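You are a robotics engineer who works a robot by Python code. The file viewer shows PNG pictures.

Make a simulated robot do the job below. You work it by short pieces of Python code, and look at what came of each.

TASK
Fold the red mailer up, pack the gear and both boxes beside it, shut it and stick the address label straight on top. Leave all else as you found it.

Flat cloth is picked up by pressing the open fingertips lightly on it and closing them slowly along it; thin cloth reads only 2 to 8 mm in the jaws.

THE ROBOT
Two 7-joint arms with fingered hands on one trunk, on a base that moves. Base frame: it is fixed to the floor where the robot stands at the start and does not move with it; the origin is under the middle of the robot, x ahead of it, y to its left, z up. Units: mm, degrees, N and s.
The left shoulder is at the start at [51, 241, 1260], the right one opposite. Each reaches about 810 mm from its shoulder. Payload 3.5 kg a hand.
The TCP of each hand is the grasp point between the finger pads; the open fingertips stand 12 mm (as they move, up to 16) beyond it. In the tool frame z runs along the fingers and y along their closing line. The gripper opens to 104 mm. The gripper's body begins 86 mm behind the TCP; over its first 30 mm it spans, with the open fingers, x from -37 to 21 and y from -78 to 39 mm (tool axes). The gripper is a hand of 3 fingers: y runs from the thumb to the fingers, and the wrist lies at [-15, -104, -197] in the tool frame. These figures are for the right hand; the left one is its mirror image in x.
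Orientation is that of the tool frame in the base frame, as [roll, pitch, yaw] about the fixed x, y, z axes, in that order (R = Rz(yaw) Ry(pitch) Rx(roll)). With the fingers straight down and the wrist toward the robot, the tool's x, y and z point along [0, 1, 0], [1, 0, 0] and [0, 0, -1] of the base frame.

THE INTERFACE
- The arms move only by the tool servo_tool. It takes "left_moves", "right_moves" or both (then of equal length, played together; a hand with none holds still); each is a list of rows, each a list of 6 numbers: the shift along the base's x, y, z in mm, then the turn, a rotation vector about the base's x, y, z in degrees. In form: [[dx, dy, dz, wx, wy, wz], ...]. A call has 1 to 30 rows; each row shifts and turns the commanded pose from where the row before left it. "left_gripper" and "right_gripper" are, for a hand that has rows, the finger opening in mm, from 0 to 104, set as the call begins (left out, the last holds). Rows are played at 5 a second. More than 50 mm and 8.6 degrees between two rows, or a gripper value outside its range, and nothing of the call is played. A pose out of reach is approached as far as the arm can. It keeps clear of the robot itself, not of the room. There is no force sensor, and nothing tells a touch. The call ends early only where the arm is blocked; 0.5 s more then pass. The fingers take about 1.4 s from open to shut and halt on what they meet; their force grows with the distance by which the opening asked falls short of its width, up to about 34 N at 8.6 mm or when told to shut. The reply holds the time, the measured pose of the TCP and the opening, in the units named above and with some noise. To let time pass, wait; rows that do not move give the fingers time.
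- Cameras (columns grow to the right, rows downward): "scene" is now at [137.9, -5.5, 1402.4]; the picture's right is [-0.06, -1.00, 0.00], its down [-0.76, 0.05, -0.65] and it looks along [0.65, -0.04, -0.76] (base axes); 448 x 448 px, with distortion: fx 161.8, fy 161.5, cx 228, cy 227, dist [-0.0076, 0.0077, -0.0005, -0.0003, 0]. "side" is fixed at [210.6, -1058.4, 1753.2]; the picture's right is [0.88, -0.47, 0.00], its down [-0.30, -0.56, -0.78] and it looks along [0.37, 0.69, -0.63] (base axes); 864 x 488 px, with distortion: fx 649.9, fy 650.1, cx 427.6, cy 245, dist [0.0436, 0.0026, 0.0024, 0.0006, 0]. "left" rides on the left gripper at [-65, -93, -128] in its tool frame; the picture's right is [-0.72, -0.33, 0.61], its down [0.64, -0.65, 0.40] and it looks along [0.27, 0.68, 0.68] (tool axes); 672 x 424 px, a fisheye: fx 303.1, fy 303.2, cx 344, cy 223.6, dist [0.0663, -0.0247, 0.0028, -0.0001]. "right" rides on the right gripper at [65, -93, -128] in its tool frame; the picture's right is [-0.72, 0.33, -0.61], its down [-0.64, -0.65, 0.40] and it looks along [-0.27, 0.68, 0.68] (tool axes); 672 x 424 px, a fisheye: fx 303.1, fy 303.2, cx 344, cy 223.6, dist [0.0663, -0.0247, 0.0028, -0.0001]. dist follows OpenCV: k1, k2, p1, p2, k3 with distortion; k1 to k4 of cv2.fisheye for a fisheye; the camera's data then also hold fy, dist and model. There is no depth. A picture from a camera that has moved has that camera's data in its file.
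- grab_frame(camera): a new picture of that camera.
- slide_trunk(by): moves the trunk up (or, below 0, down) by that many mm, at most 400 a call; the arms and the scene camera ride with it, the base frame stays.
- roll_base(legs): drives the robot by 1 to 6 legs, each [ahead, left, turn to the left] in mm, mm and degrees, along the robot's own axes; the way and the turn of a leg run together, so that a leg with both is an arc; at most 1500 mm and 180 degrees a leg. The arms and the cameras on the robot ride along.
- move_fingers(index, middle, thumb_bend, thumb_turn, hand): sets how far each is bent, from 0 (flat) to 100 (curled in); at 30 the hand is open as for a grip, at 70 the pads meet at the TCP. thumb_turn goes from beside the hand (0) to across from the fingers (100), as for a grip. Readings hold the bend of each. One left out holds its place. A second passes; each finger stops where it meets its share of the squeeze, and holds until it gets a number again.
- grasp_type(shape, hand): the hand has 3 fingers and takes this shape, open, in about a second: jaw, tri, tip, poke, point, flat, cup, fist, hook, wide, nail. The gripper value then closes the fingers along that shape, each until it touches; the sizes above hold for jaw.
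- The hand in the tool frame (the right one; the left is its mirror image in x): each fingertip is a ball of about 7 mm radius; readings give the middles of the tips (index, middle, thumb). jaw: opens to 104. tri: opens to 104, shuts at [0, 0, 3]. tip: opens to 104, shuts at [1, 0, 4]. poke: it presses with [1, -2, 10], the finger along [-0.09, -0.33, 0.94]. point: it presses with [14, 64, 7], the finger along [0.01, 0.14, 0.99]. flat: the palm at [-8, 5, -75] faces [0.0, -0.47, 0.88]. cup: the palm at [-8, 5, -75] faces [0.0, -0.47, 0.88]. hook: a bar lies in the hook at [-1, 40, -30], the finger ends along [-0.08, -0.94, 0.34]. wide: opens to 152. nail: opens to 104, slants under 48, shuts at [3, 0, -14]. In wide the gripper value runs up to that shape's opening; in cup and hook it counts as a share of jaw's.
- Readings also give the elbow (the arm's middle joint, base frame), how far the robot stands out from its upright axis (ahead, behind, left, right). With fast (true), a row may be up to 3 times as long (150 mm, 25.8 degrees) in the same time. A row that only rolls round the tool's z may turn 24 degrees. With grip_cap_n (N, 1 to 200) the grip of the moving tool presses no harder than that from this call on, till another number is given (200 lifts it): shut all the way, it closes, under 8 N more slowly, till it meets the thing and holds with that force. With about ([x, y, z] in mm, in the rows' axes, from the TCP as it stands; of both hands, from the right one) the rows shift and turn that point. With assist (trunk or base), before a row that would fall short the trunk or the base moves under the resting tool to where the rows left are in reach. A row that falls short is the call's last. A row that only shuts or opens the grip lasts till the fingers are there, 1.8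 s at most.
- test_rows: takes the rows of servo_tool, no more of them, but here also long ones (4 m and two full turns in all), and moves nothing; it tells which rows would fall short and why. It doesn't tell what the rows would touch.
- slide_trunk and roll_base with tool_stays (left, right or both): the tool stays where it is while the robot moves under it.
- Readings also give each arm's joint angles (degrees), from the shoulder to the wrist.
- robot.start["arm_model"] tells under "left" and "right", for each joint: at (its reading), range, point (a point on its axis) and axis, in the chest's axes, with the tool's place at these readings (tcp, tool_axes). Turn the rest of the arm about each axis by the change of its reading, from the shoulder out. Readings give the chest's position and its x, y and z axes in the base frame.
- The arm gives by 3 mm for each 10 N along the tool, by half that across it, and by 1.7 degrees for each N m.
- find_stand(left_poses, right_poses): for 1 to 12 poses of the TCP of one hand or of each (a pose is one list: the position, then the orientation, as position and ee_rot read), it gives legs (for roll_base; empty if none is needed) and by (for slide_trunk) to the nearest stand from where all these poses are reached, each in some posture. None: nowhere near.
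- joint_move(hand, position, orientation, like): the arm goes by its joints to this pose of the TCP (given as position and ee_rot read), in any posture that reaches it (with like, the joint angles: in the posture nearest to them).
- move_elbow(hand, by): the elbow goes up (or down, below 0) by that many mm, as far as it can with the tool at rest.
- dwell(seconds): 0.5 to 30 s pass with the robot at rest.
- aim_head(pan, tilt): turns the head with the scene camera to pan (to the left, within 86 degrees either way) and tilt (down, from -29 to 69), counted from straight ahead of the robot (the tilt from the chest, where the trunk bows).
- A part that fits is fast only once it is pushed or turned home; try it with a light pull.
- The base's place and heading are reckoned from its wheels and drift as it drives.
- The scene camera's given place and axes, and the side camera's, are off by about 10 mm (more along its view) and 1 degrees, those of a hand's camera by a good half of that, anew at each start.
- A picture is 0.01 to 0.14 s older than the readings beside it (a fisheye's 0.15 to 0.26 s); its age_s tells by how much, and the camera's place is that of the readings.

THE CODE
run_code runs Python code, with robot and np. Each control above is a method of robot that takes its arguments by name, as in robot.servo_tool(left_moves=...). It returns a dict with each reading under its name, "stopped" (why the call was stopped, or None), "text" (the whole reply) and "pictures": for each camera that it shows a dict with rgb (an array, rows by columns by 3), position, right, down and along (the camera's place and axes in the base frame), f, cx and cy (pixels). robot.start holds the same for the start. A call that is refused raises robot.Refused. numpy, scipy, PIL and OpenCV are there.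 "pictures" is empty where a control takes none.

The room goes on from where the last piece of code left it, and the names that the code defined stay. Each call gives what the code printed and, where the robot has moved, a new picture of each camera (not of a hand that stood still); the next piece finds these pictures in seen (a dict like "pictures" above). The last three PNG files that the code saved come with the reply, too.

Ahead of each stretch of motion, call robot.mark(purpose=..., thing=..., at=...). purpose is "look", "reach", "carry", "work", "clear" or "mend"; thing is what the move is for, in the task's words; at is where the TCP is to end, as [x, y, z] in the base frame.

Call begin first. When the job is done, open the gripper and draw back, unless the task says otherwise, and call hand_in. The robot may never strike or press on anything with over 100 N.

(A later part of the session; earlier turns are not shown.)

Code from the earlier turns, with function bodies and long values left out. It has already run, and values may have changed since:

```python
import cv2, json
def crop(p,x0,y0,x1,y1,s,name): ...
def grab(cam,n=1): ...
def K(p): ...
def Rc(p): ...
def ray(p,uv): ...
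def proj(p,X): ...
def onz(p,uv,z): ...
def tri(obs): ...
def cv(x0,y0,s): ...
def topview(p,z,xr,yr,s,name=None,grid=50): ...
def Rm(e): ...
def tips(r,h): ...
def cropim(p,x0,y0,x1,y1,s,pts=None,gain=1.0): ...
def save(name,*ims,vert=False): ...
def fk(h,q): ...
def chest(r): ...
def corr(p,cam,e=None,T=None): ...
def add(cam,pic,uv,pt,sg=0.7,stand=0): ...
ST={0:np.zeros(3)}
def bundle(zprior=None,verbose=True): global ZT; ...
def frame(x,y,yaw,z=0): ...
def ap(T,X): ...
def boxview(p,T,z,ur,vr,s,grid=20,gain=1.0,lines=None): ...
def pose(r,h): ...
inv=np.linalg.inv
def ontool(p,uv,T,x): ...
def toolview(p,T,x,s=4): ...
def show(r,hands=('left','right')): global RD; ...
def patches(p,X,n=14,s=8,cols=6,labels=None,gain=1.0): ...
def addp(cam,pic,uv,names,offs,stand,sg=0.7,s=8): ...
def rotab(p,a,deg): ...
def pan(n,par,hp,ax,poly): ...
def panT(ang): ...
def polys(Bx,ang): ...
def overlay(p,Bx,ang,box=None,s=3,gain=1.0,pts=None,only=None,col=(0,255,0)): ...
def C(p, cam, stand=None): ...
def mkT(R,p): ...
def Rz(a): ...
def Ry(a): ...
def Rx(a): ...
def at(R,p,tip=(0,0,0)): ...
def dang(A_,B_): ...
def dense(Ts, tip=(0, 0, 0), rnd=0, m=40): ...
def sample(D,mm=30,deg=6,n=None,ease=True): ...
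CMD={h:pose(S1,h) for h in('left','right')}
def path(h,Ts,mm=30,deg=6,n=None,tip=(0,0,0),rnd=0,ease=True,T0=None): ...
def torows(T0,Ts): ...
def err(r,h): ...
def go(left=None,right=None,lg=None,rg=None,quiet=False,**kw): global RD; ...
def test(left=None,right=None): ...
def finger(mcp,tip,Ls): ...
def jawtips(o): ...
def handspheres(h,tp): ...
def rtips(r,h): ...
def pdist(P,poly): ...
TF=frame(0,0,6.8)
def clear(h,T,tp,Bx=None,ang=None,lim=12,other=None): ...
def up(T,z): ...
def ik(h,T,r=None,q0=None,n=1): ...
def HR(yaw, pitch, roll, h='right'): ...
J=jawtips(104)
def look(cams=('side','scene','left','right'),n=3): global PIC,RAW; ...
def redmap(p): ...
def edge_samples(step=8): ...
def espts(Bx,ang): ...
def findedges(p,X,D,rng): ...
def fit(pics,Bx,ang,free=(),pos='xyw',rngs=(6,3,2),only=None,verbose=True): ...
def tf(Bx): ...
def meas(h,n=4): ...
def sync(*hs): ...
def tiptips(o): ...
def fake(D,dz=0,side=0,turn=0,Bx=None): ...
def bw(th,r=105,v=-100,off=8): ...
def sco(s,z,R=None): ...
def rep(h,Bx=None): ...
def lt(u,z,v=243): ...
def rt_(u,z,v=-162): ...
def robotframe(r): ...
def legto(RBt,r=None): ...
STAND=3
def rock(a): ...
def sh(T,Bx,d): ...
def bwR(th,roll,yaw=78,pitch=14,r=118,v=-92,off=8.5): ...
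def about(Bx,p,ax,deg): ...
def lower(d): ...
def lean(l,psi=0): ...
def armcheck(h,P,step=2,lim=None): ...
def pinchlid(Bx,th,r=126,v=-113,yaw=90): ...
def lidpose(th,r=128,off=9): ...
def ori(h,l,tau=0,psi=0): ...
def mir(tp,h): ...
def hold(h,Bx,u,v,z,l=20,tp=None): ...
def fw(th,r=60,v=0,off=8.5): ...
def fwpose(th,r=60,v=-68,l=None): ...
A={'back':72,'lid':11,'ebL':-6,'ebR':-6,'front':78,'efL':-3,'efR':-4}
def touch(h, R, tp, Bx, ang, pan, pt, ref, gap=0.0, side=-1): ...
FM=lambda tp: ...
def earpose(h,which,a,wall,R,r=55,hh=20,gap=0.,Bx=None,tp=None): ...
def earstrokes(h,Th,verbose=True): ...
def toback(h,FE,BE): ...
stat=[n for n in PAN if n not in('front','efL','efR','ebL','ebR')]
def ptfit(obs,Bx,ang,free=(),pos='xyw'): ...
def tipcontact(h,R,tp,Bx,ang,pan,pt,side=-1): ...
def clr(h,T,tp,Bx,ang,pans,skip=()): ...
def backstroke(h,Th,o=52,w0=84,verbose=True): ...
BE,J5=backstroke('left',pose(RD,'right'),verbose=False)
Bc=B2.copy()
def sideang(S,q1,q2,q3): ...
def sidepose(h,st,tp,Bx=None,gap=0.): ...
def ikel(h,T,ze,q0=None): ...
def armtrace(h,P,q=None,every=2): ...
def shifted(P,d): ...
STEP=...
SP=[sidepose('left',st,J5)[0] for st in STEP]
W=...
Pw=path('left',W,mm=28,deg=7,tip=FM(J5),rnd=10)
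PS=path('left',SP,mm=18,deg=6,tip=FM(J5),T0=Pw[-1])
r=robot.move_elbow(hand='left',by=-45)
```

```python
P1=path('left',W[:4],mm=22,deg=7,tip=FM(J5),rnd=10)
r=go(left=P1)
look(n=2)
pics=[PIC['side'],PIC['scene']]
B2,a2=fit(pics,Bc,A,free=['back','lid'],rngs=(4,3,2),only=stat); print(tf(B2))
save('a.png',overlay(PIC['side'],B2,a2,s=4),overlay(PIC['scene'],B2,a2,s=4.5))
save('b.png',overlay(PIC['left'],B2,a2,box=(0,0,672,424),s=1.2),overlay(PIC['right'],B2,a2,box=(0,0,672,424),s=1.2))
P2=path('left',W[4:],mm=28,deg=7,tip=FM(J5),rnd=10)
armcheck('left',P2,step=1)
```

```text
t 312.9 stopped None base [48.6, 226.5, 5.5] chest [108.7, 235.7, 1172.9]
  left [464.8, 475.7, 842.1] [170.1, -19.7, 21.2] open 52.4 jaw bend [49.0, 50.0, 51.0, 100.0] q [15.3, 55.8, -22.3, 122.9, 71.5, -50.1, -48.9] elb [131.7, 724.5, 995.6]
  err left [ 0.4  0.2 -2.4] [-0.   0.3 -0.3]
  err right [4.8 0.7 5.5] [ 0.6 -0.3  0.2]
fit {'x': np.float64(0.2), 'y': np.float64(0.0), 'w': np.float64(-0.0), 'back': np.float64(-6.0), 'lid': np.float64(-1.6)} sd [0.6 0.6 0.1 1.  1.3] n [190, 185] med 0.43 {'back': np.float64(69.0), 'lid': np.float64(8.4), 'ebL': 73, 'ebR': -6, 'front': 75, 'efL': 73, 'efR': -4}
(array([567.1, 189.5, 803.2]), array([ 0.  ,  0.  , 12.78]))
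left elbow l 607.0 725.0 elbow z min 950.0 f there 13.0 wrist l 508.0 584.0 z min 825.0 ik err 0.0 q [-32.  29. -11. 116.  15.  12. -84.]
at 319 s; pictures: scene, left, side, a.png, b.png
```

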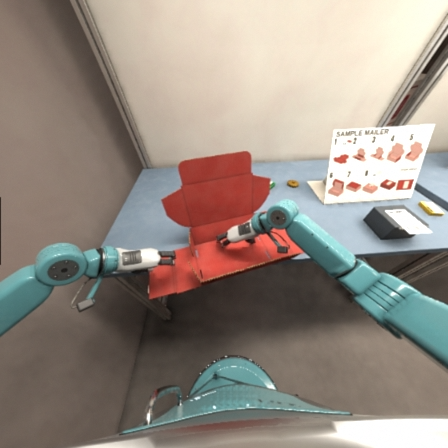

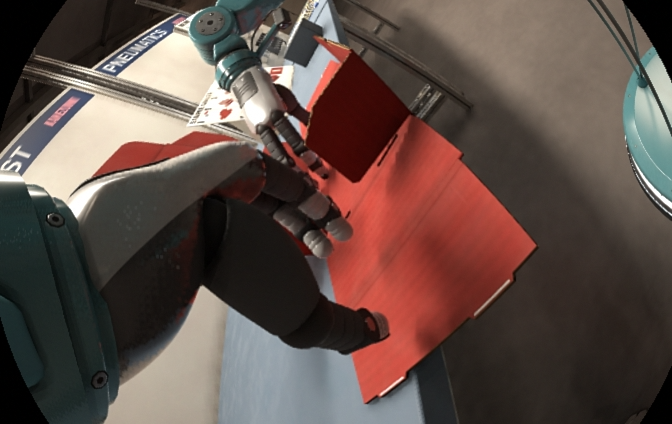

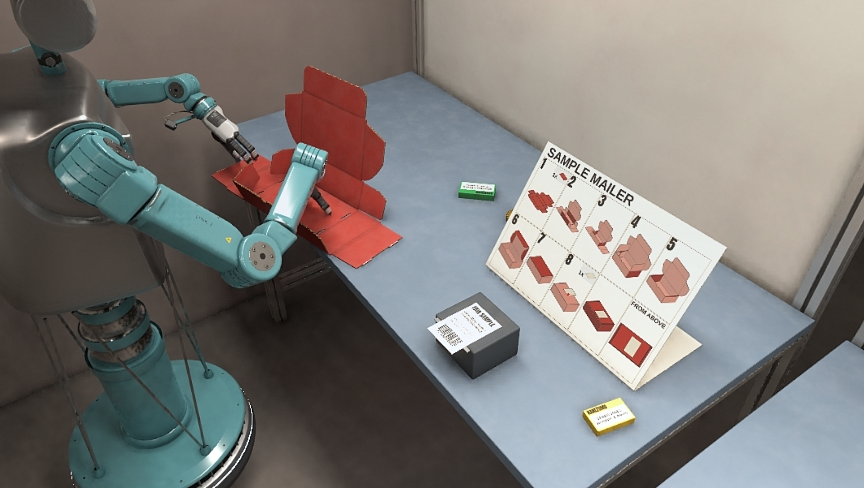

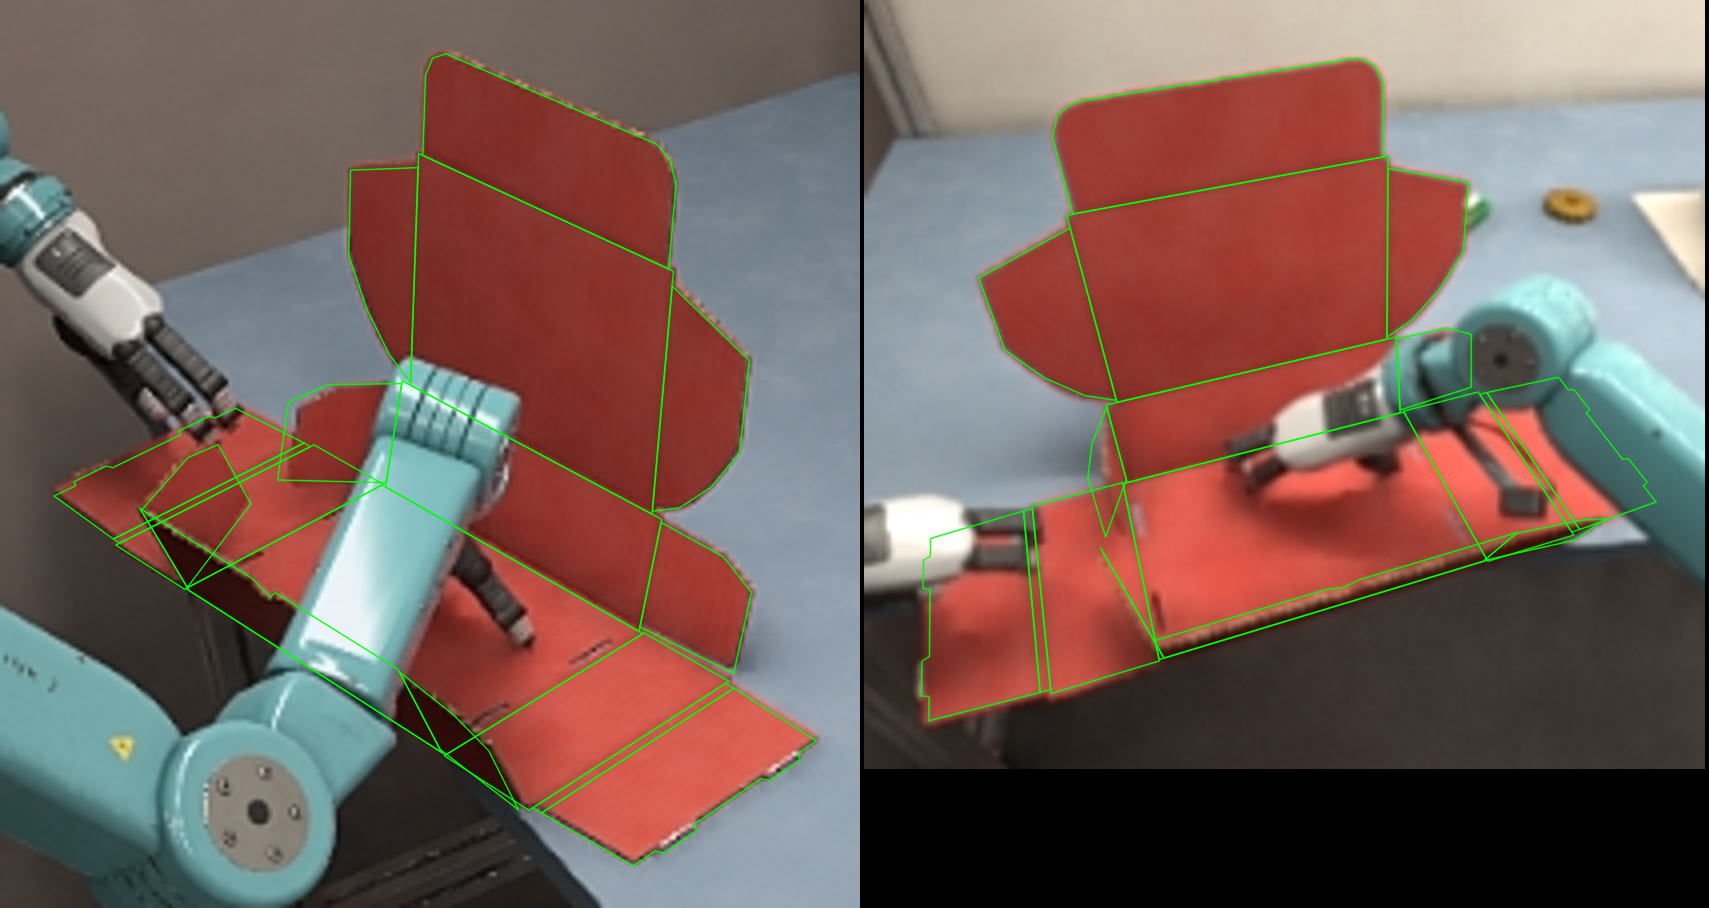

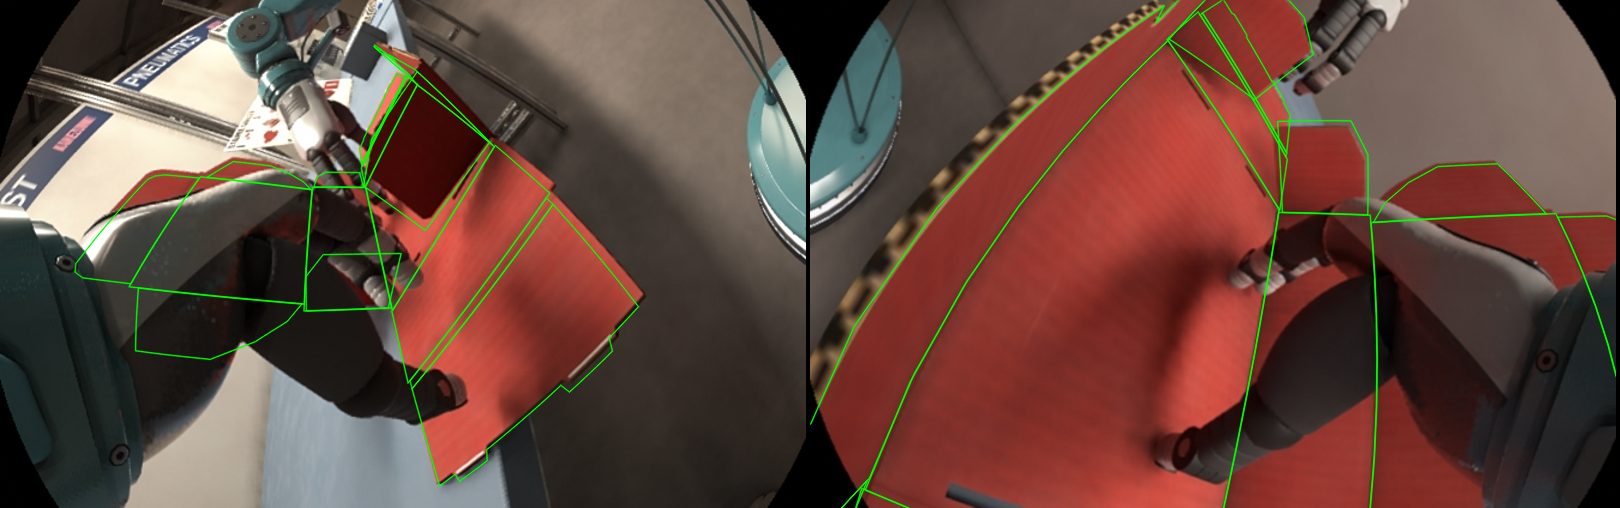

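```python
A.update(back=69,lid=8.5,ebL=79,front=73,efL=75)
Th=hold('right',Bc,27,-3,0.5)
PR=path('right',[up(CMD['right'],18),up(Th,20),Th],mm=12,deg=5,tip=J[0],rnd=6)
print(len(PR),len(P2))
robot.mark(purpose='reach',thing='left side wall of the red mailer',at=[float(x) for x in P2[-1][:3,3]])
r=go(left=P2,right=PR,rg=104)
rep('right',Bc);rep('left',Bc)
look(n=1)
pics=[PIC['side'],PIC['scene']]
B2,a2=fit(pics,Bc,A,free=['back','lid'],rngs=(4,3,2),only=stat); print(tf(B2))
save('a.png',overlay(PIC['side'],B2,a2,s=4),overlay(PIC['scene'],B2,a2,s=4.5))
save('b.png',overlay(PIC['left'],B2,a2,box=(0,0,672,424),s=1.2),overlay(PIC['right'],B2,a2,box=(0,0,672,424),s=1.2))
PS=path('left',SP,mm=18,deg=6,tip=FM(J5)); armtrace('left',PS,every=3)
```

```text
7 12
t 322.7 stopped None base [48.6, 226.5, 5.5] chest [108.9, 236.9, 1172.1]
  left [398.7, 499.0, 779.2] [-179.3, -79.7, 19.0] open 52.4 jaw bend [49.0, 50.0, 51.0, 100.0] q [-32.3, 27.8, -10.3, 117.1, 7.9, 11.1, -78.2] elb [-61.6, 599.9, 948.0]
  right [591.9, 208.5, 812.3] [178.9, 20.3, -160.4] open 95.6 jaw bend [30.0, 30.0, 35.0, 98.0] q [48.0, 21.8, -40.3, 84.4, 70.2, -72.5, -77.4] elb [360.6, -77.6, 961.0]
  err left [ 0.6 -0.6  0.3] [0.  0.3 0.1]
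  err right [0.7 0.6 4.6] [-0.2 -0.4 -0.1]
  right tips tool [[6.1, 57.5, 2.4], [-12.6, 59.1, 3.6], [-0.2, -60.0, 1.2]] box [[27.5, -3.7, 5.8], [45.5, -2.1, 11.2], [33.8, -121.2, 7.0]]
  left tips tool [[-5.5, 32.9, 4.6], [11.0, 32.5, 4.0], [0.2, -34.1, 3.2]] box [[-48.3, 244.3, -30.3], [-45.9, 244.7, -14.0], [-48.7, 311.3, -24.3]]
fit {'x': np.float64(0.3), 'y': np.float64(0.3), 'w': np.float64(-0.1), 'back': np.float64(0.2), 'lid': np.float64(-0.3)} sd [0.5 0.6 0.1 0.9 1.2] n [189, 187] med 0.38 {'back': np.float64(69.2), 'lid': np.float64(8.2), 'ebL': 79, 'ebR': -6, 'front': 73, 'efL': 75, 'efR': -4}
(array([567.1, 189.7, 803.2]), array([ 0. ,  0. , 12.7]))
0 elb [  7. 604. 951.] wr [245. 509. 839.] q [-33.  28. -10. 119.   8.  10. -78.] 0.0
3 elb [ 22. 641. 968.] wr [267. 523. 900.] q [-33.  36.  -6. 131.  14.  -2. -73.] 0.0
6 elb [ 72. 679. 977.] wr [305. 524. 963.] q [-25.  46.  -5. 139.  24. -18. -64.] 0.0
9 elb [141. 692. 973.] wr [ 350.  510. 1014.] q [ -7.  51. -11. 141.  37. -33. -57.] 0.0
12 elb [212. 671. 955.] wr [ 402.  485. 1044.] q [ 14.  46. -20. 136.  50. -47. -52.] 0.0
15 elb [263. 636. 943.] wr [ 454.  462. 1051.] q [ 26.  38. -26. 126.  60. -56. -47.] 0.0
18 elb [282. 612. 934.] wr [ 489.  448. 1028.] q [ 30.  33. -29. 116.  66. -59. -46.] 0.0
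at 326 s; pictures: scene, right, left, side, a.png, b.png
```

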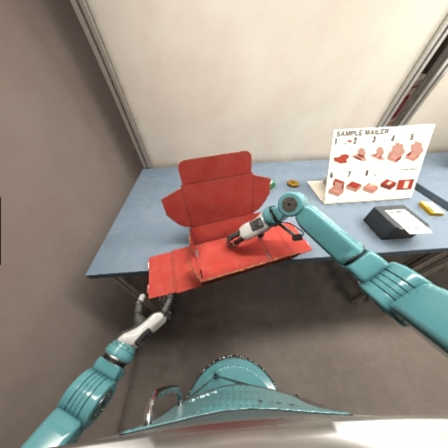

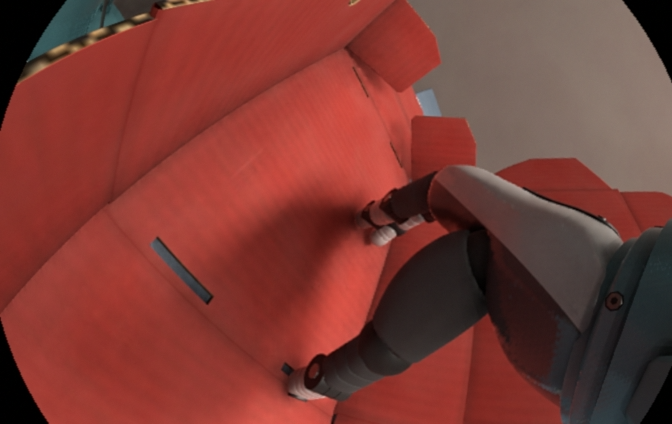

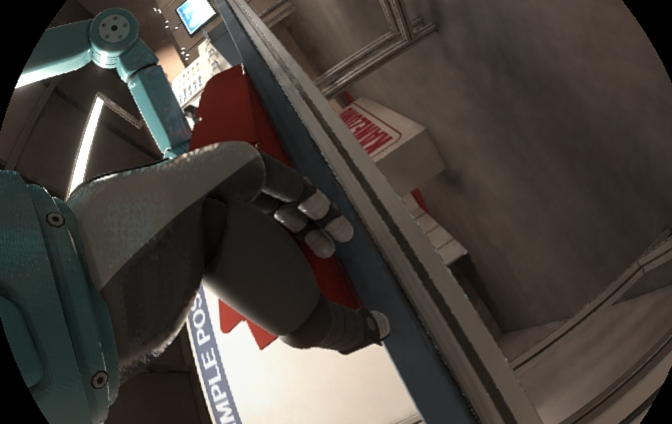

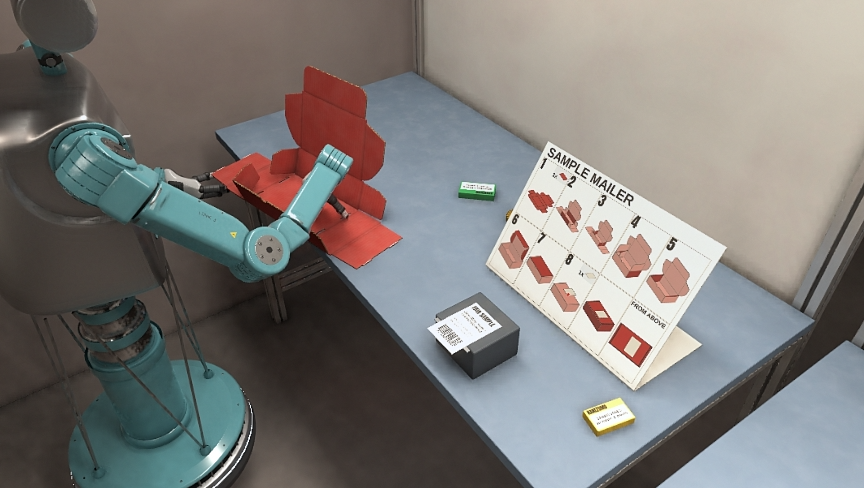

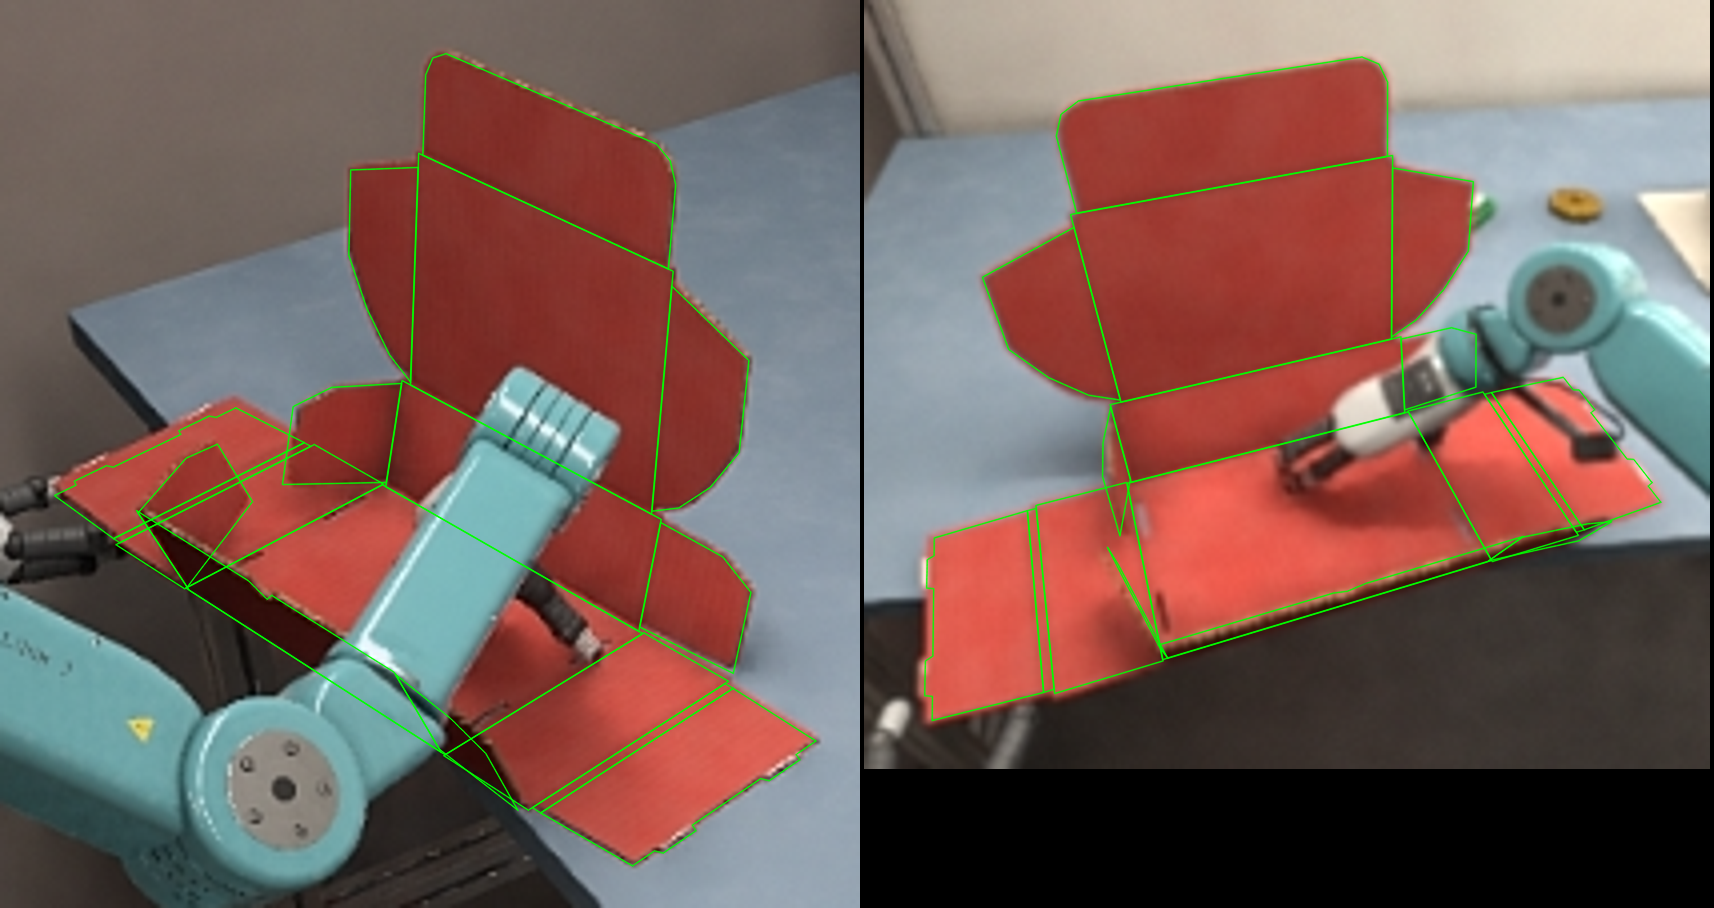

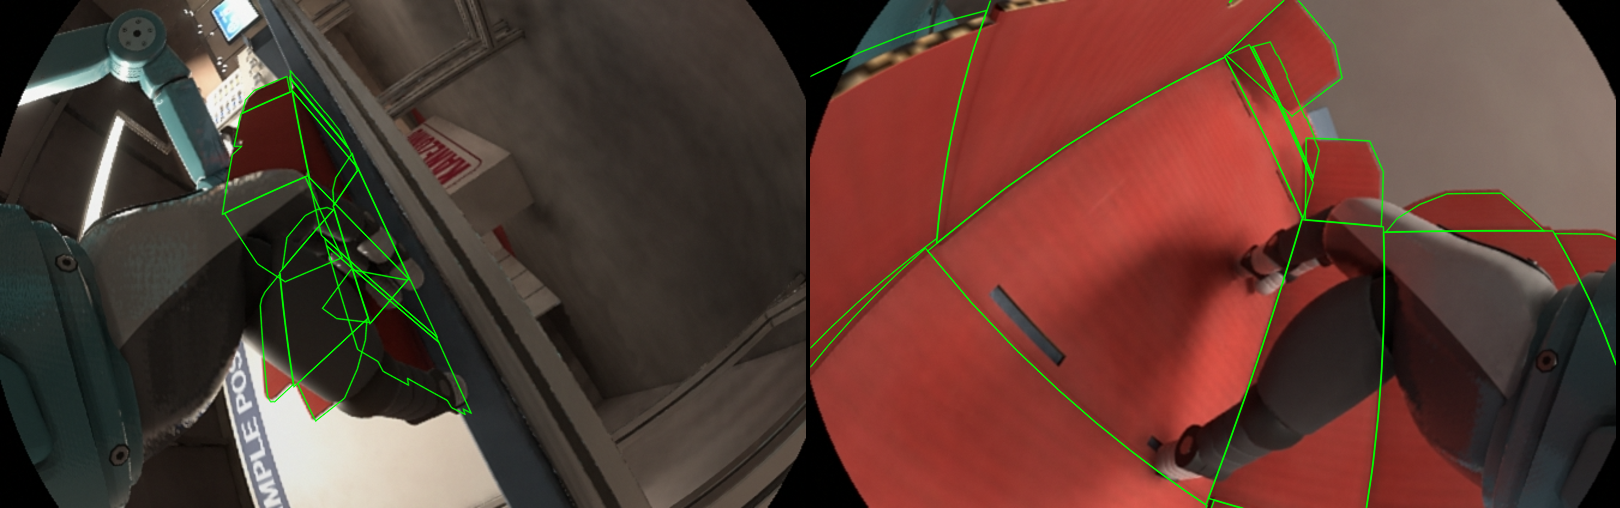

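```python
P=path('left',SP[:5],mm=20,deg=6,tip=FM(J5))
robot.mark(purpose='work',thing='left side wall of the red mailer',at=[float(x) for x in SP[-1][:3,3]])
r=go(left=P)
rep('right',Bc);rep('left',Bc)
look(n=1)
pics=[PIC['side'],PIC['scene']]
statR=[n for n in stat if not n.endswith('L') or n=='dustL']
B2,a2=fit(pics,Bc,{**A,**sideang('L',70,19,17),'ebL':86,'efL':86},free=['back','lid'],rngs=(4,3,2),only=statR); print(tf(B2))
save('a.png',overlay(PIC['side'],B2,a2,s=4),overlay(PIC['scene'],B2,a2,s=4.5))
save('b.png',overlay(PIC['left'],B2,a2,box=(0,0,672,424),s=1.2),overlay(PIC['right'],B2,a2,box=(0,0,672,424),s=1.2))
```

```text
t 329.8 stopped None base [48.6, 226.5, 5.5] chest [109.0, 236.9, 1171.6]
  left [481.1, 432.1, 919.5] [165.4, -49.9, 19.1] open 51.9 jaw bend [49.0, 50.0, 51.0, 100.0] q [7.4, 48.5, -16.6, 138.5, 46.7, -43.3, -54.2] elb [108.0, 698.4, 960.9]
  err left [-0.6 -0.5 -1.8] [ 0.2  0.2 -0.2]
  err right [1.9 0.1 4. ] [-0.4 -0.5  0.1]
  right tips tool [[6.6, 59.7, 1.2], [-12.6, 59.1, 3.6], [0.7, -58.2, 2.2]] box [[27.4, -2.4, 5.9], [46.2, -2.9, 10.3], [34.5, -120.3, 5.4]]
  left tips tool [[-5.5, 32.9, 4.6], [11.0, 32.5, 4.0], [0.2, -34.1, 3.2]] box [[-3.4, 153.6, 114.6], [6.9, 154.1, 127.5], [12.7, 218.7, 108.9]]
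fit {'x': np.float64(5.3), 'y': np.float64(3.1), 'w': np.float64(-2.2), 'back': np.float64(0.3), 'lid': np.float64(-0.2)} sd [0.6 0.7 0.2 1.  1.3] n [153, 155] med 0.37 {'back': np.float64(69.3), 'lid': np.float64(8.3), 'ebL': 86, 'ebR': -6, 'front': 73, 'efL': 86, 'efR': -4, 'outL': 70, 'topL': 19, 'inL': 17}
(array([571.3, 193.6, 803.2]), array([ 0.  ,  0.  , 10.62]))
at 333 s; pictures: scene, left, side, a.png, b.png
```

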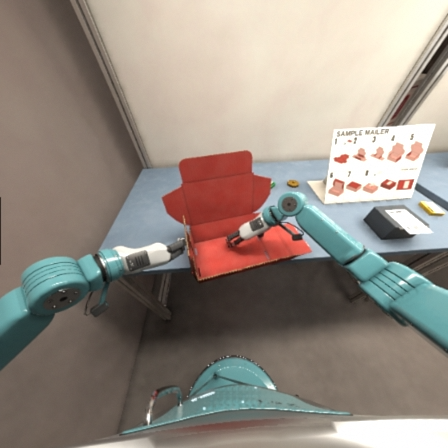

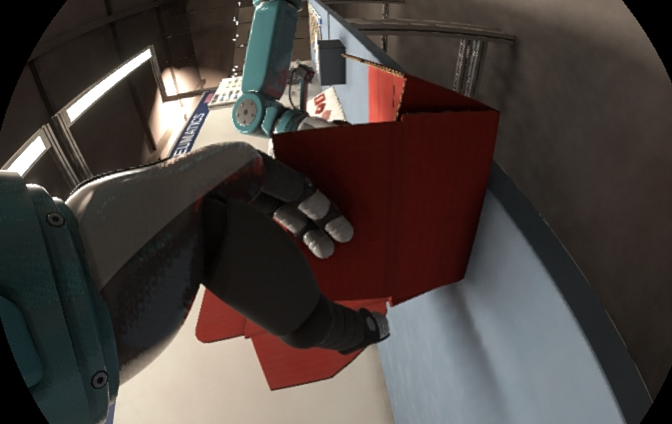

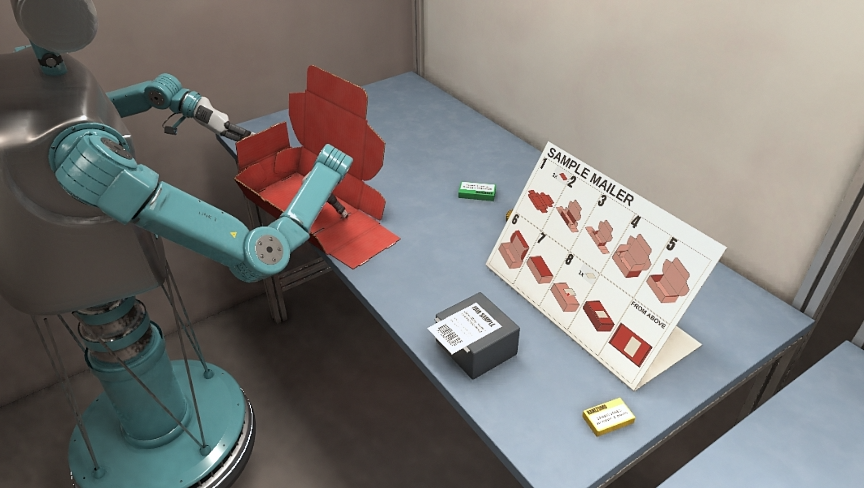

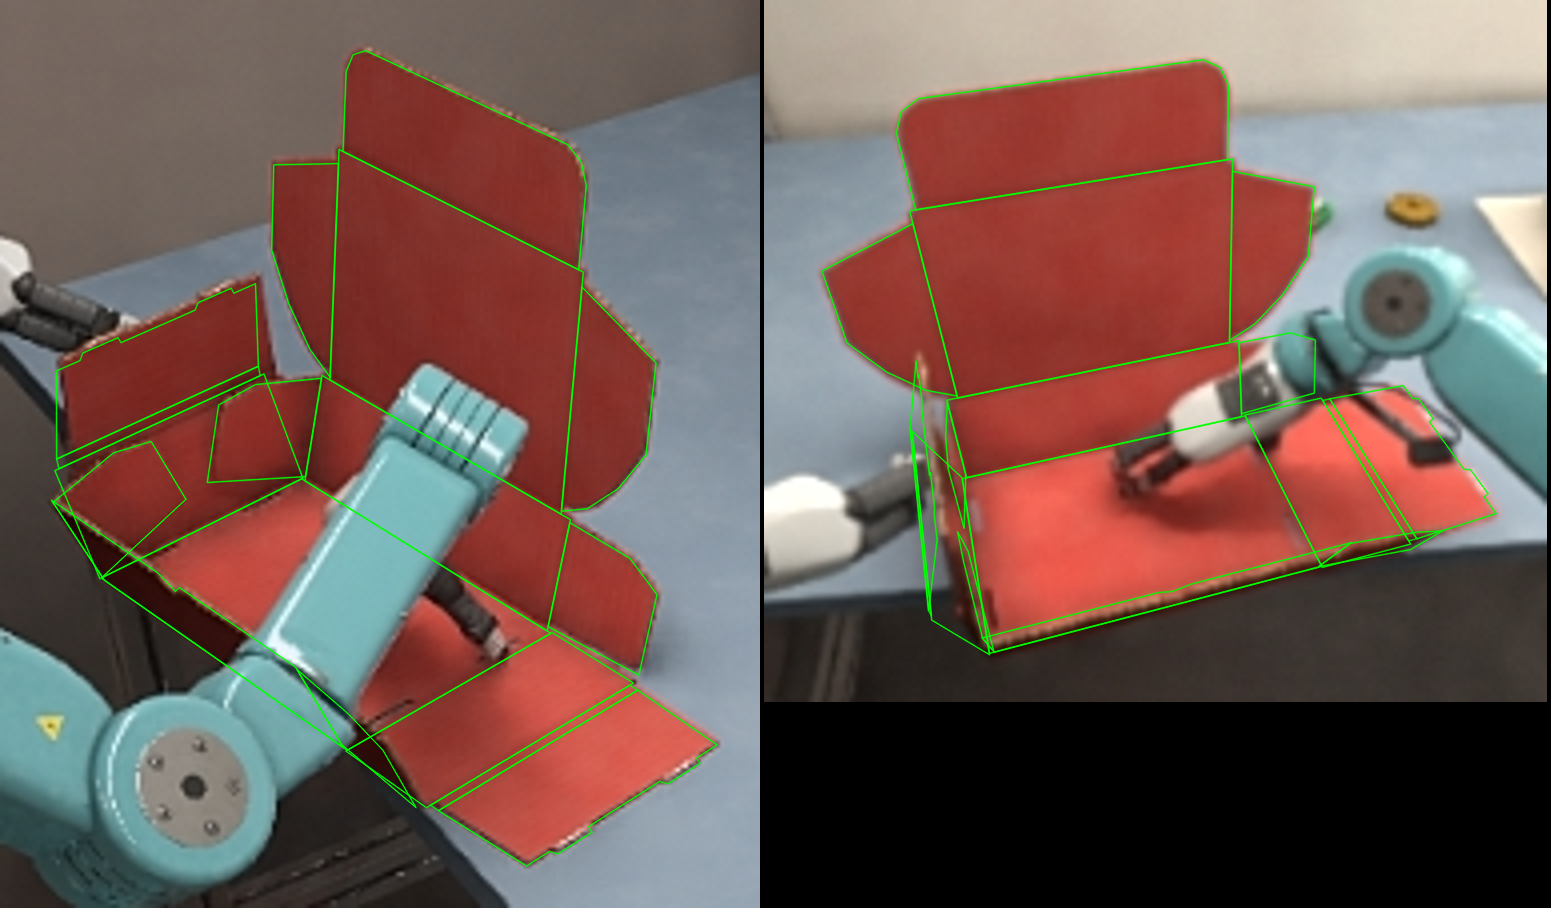

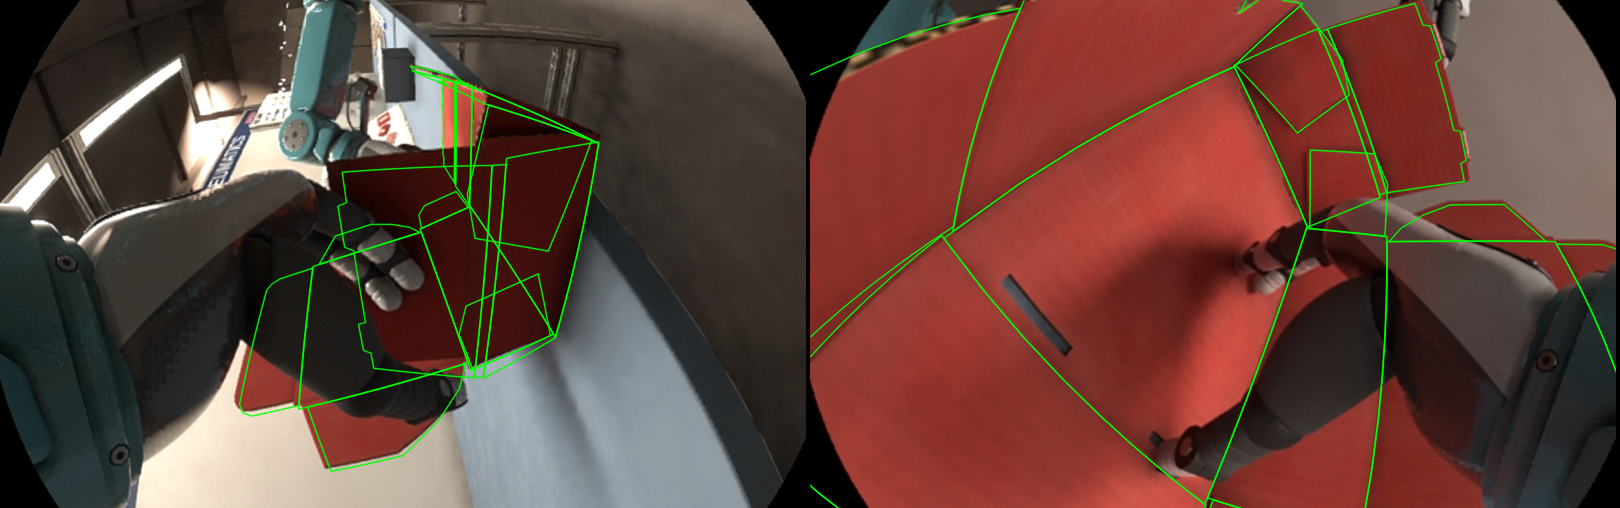

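```python
Bc=B2@frame(-0.5,-0.5,0)
STEP2=[(89,8,6,46,44,17,2),(91,20,18,47,36,19,4),(91,34,28,49,26,20,6)]
SP=[sidepose('left',st,J5)[0] for st in STEP2]
P=path('left',SP,mm=13,deg=5,tip=FM(J5))
print([ap(inv(Bc)@T,FM(J5)).round() for T in P])
r=go(left=P)
rep('right',Bc);rep('left',Bc)
look(n=1)
pics=[PIC['side'],PIC['scene']]
B2,a2=fit(pics,Bc,{**A,**sideang('L',90,34,28),'ebL':95,'efL':92},free=['back','lid'],rngs=(4,3,2),only=statR); print(tf(B2))
save('a.png',overlay(PIC['side'],B2,a2,s=4),overlay(PIC['scene'],B2,a2,s=4.5))
save('b.png',overlay(PIC['left'],B2,a2,box=(0,0,672,424),s=1.2),overlay(PIC['right'],B2,a2,box=(0,0,672,424),s=1.2))
```

```text
[array([ -6., 145., 124.]), array([ -1., 136., 127.]), array([  2., 126., 127.]), array([  3., 115., 126.]), array([  4., 104., 125.]), array([  5.,  96., 120.]), array([  6.,  87., 115.]), array([  6.,  83., 113.])]
t 336.8 stopped None base [48.6, 226.5, 5.5] chest [108.9, 237.2, 1171.8]
  left [517.6, 373.5, 907.9] [160.1, -26.0, 17.2] open 52.0 jaw bend [50.0, 50.0, 51.0, 100.0] q [30.9, 38.4, -28.4, 121.0, 67.0, -56.8, -49.1] elb [202.6, 663.7, 950.4]
  err left [ 1.3  1.9 -0.3] [ 0.1  0.  -0.2]
  err right [2.2 0.3 4.1] [-0.5 -0.7  0.3]
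  right tips tool [[6.6, 59.7, 1.2], [-12.6, 59.1, 3.6], [0.7, -58.2, 2.2]] box [[22.9, -4.2, 5.8], [41.8, -3.8, 10.2], [34.9, -121.6, 5.7]]
  left tips tool [[-5.7, 33.0, 2.7], [11.0, 32.5, 4.0], [0.2, -34.1, 3.2]] box [[-0.1, 85.0, 110.0], [15.5, 84.9, 116.1], [15.7, 147.8, 91.7]]
fit {'x': np.float64(0.9), 'y': np.float64(0.3), 'w': np.float64(-0.0), 'back': np.float64(-0.6), 'lid': np.float64(-0.2)} sd [0.6 0.6 0.2 1.  1.2] n [157, 180] med 0.34 {'back': np.float64(68.4), 'lid': np.float64(8.3), 'ebL': 95, 'ebR': -6, 'front': 73, 'efL': 92, 'efR': -4, 'outL': 90, 'topL': 34, 'inL': 28}
(array([571.7, 193.5, 803.2]), array([ 0.  ,  0.  , 10.58]))
at 340 s; pictures: scene, left, side, a.png, b.png
```

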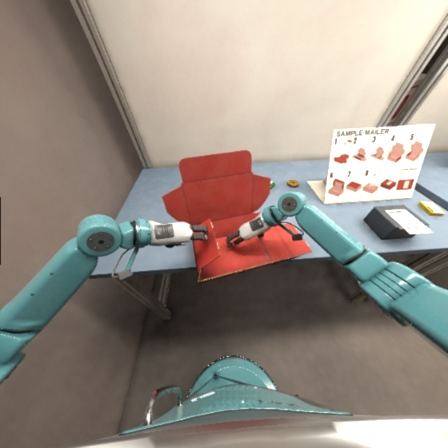

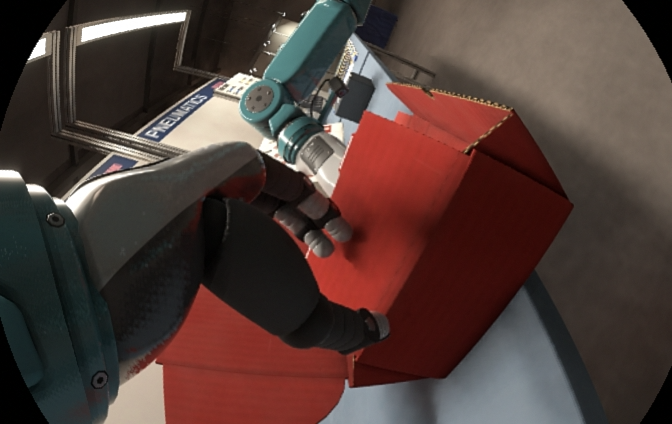

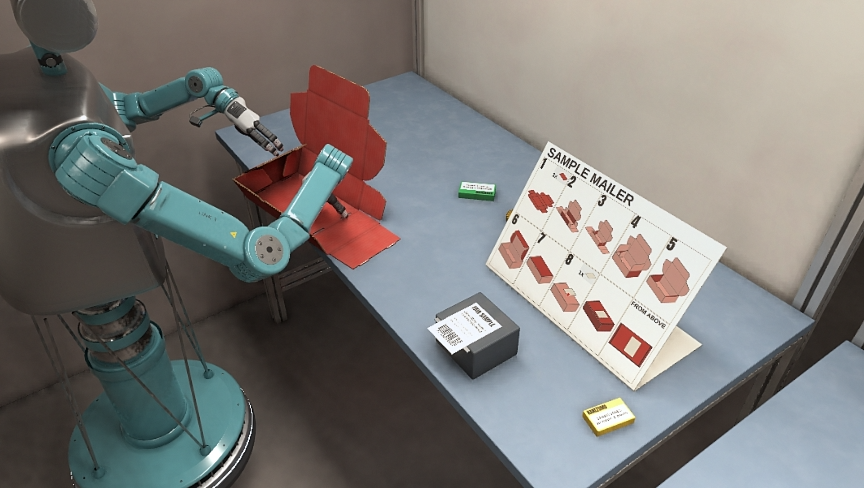

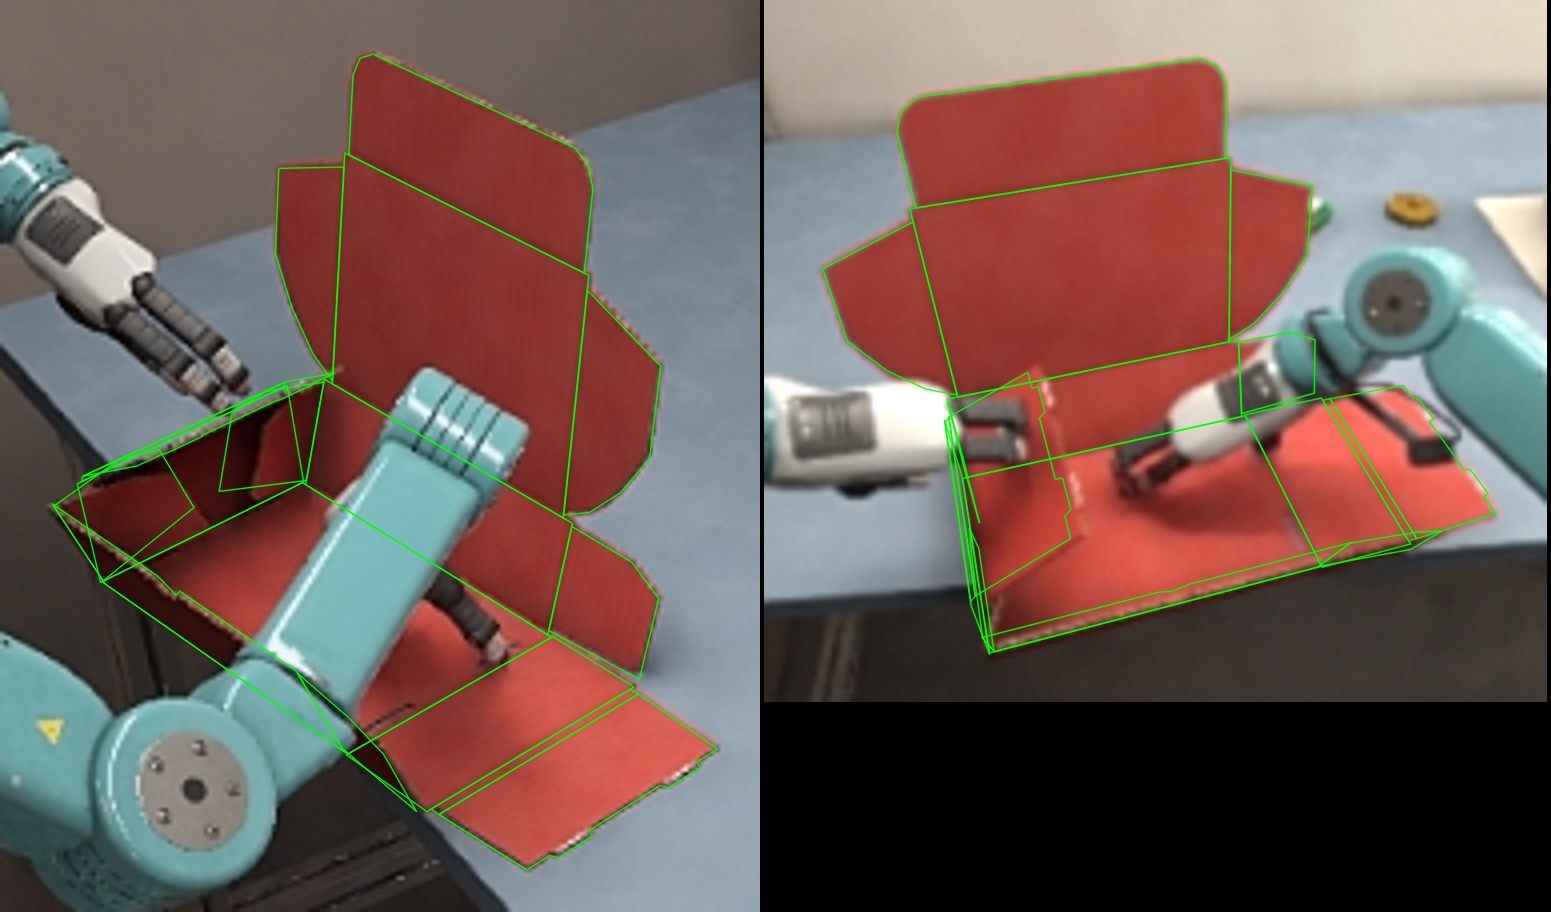

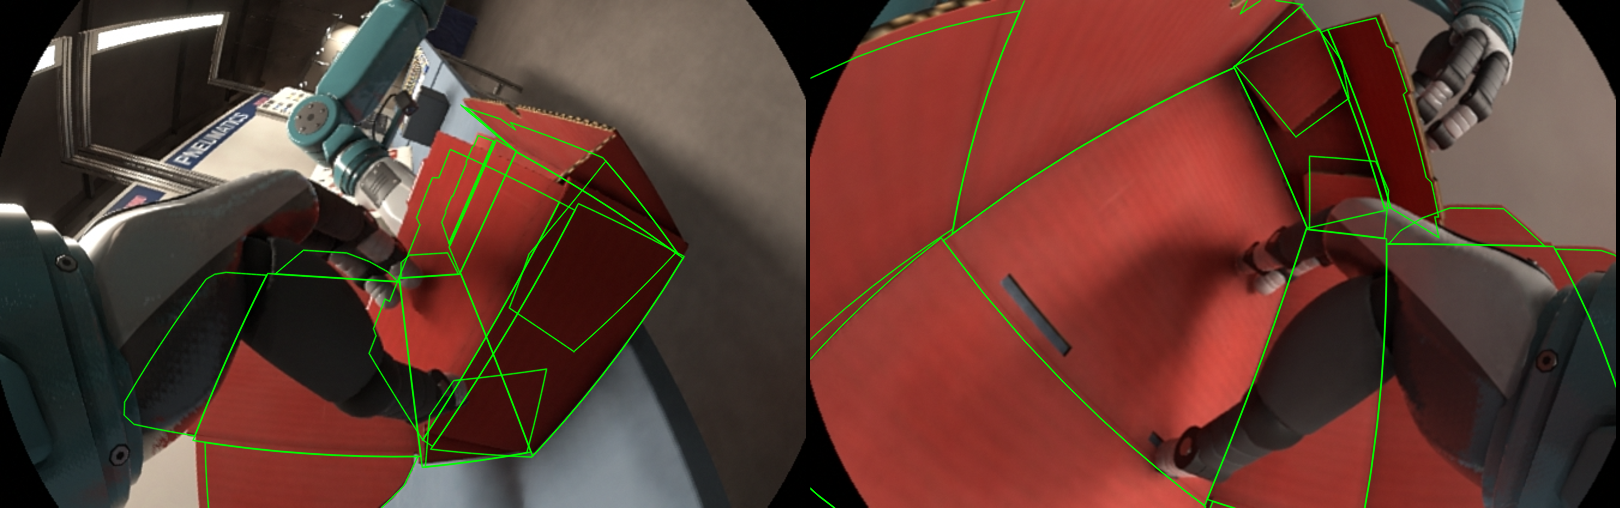

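```python
Bc=B2.copy()
def gridcrop(p,x0,y0,x1,y1,s,gain=1.0,step=10):
    im=cropim(p,x0,y0,x1,y1,s,None,gain).copy()
    for x in range((x0//step+1)*step,x1,step):
        cv2.line(im,(int((x+.5-x0)*s),0),(int((x+.5-x0)*s),6),(255,255,0),1); 
        if x%(2*step)==0: cv2.putText(im,str(x),(int((x+.5-x0)*s)-12,18),0,.4,(255,255,0),1)
    for y in range((y0//step+1)*step,y1,step):
        cv2.line(im,(0,int((y+.5-y0)*s)),(6,int((y+.5-y0)*s)),(255,255,0),1)
        if y%(2*step)==0: cv2.putText(im,str(y),(8,int((y+.5-y0)*s)+4),0,.4,(255,255,0),1)
    return im
save('a.png',gridcrop(PIC['side'],225,125,325,225,8,1.6),gridcrop(PIC['right'],330,0,560,210,3.8,1.8))
save('b.png',gridcrop(PIC['left'],280,60,600,424,2.6,1.5))
```

```text
at 340 s; pictures: a.png, b.png
```

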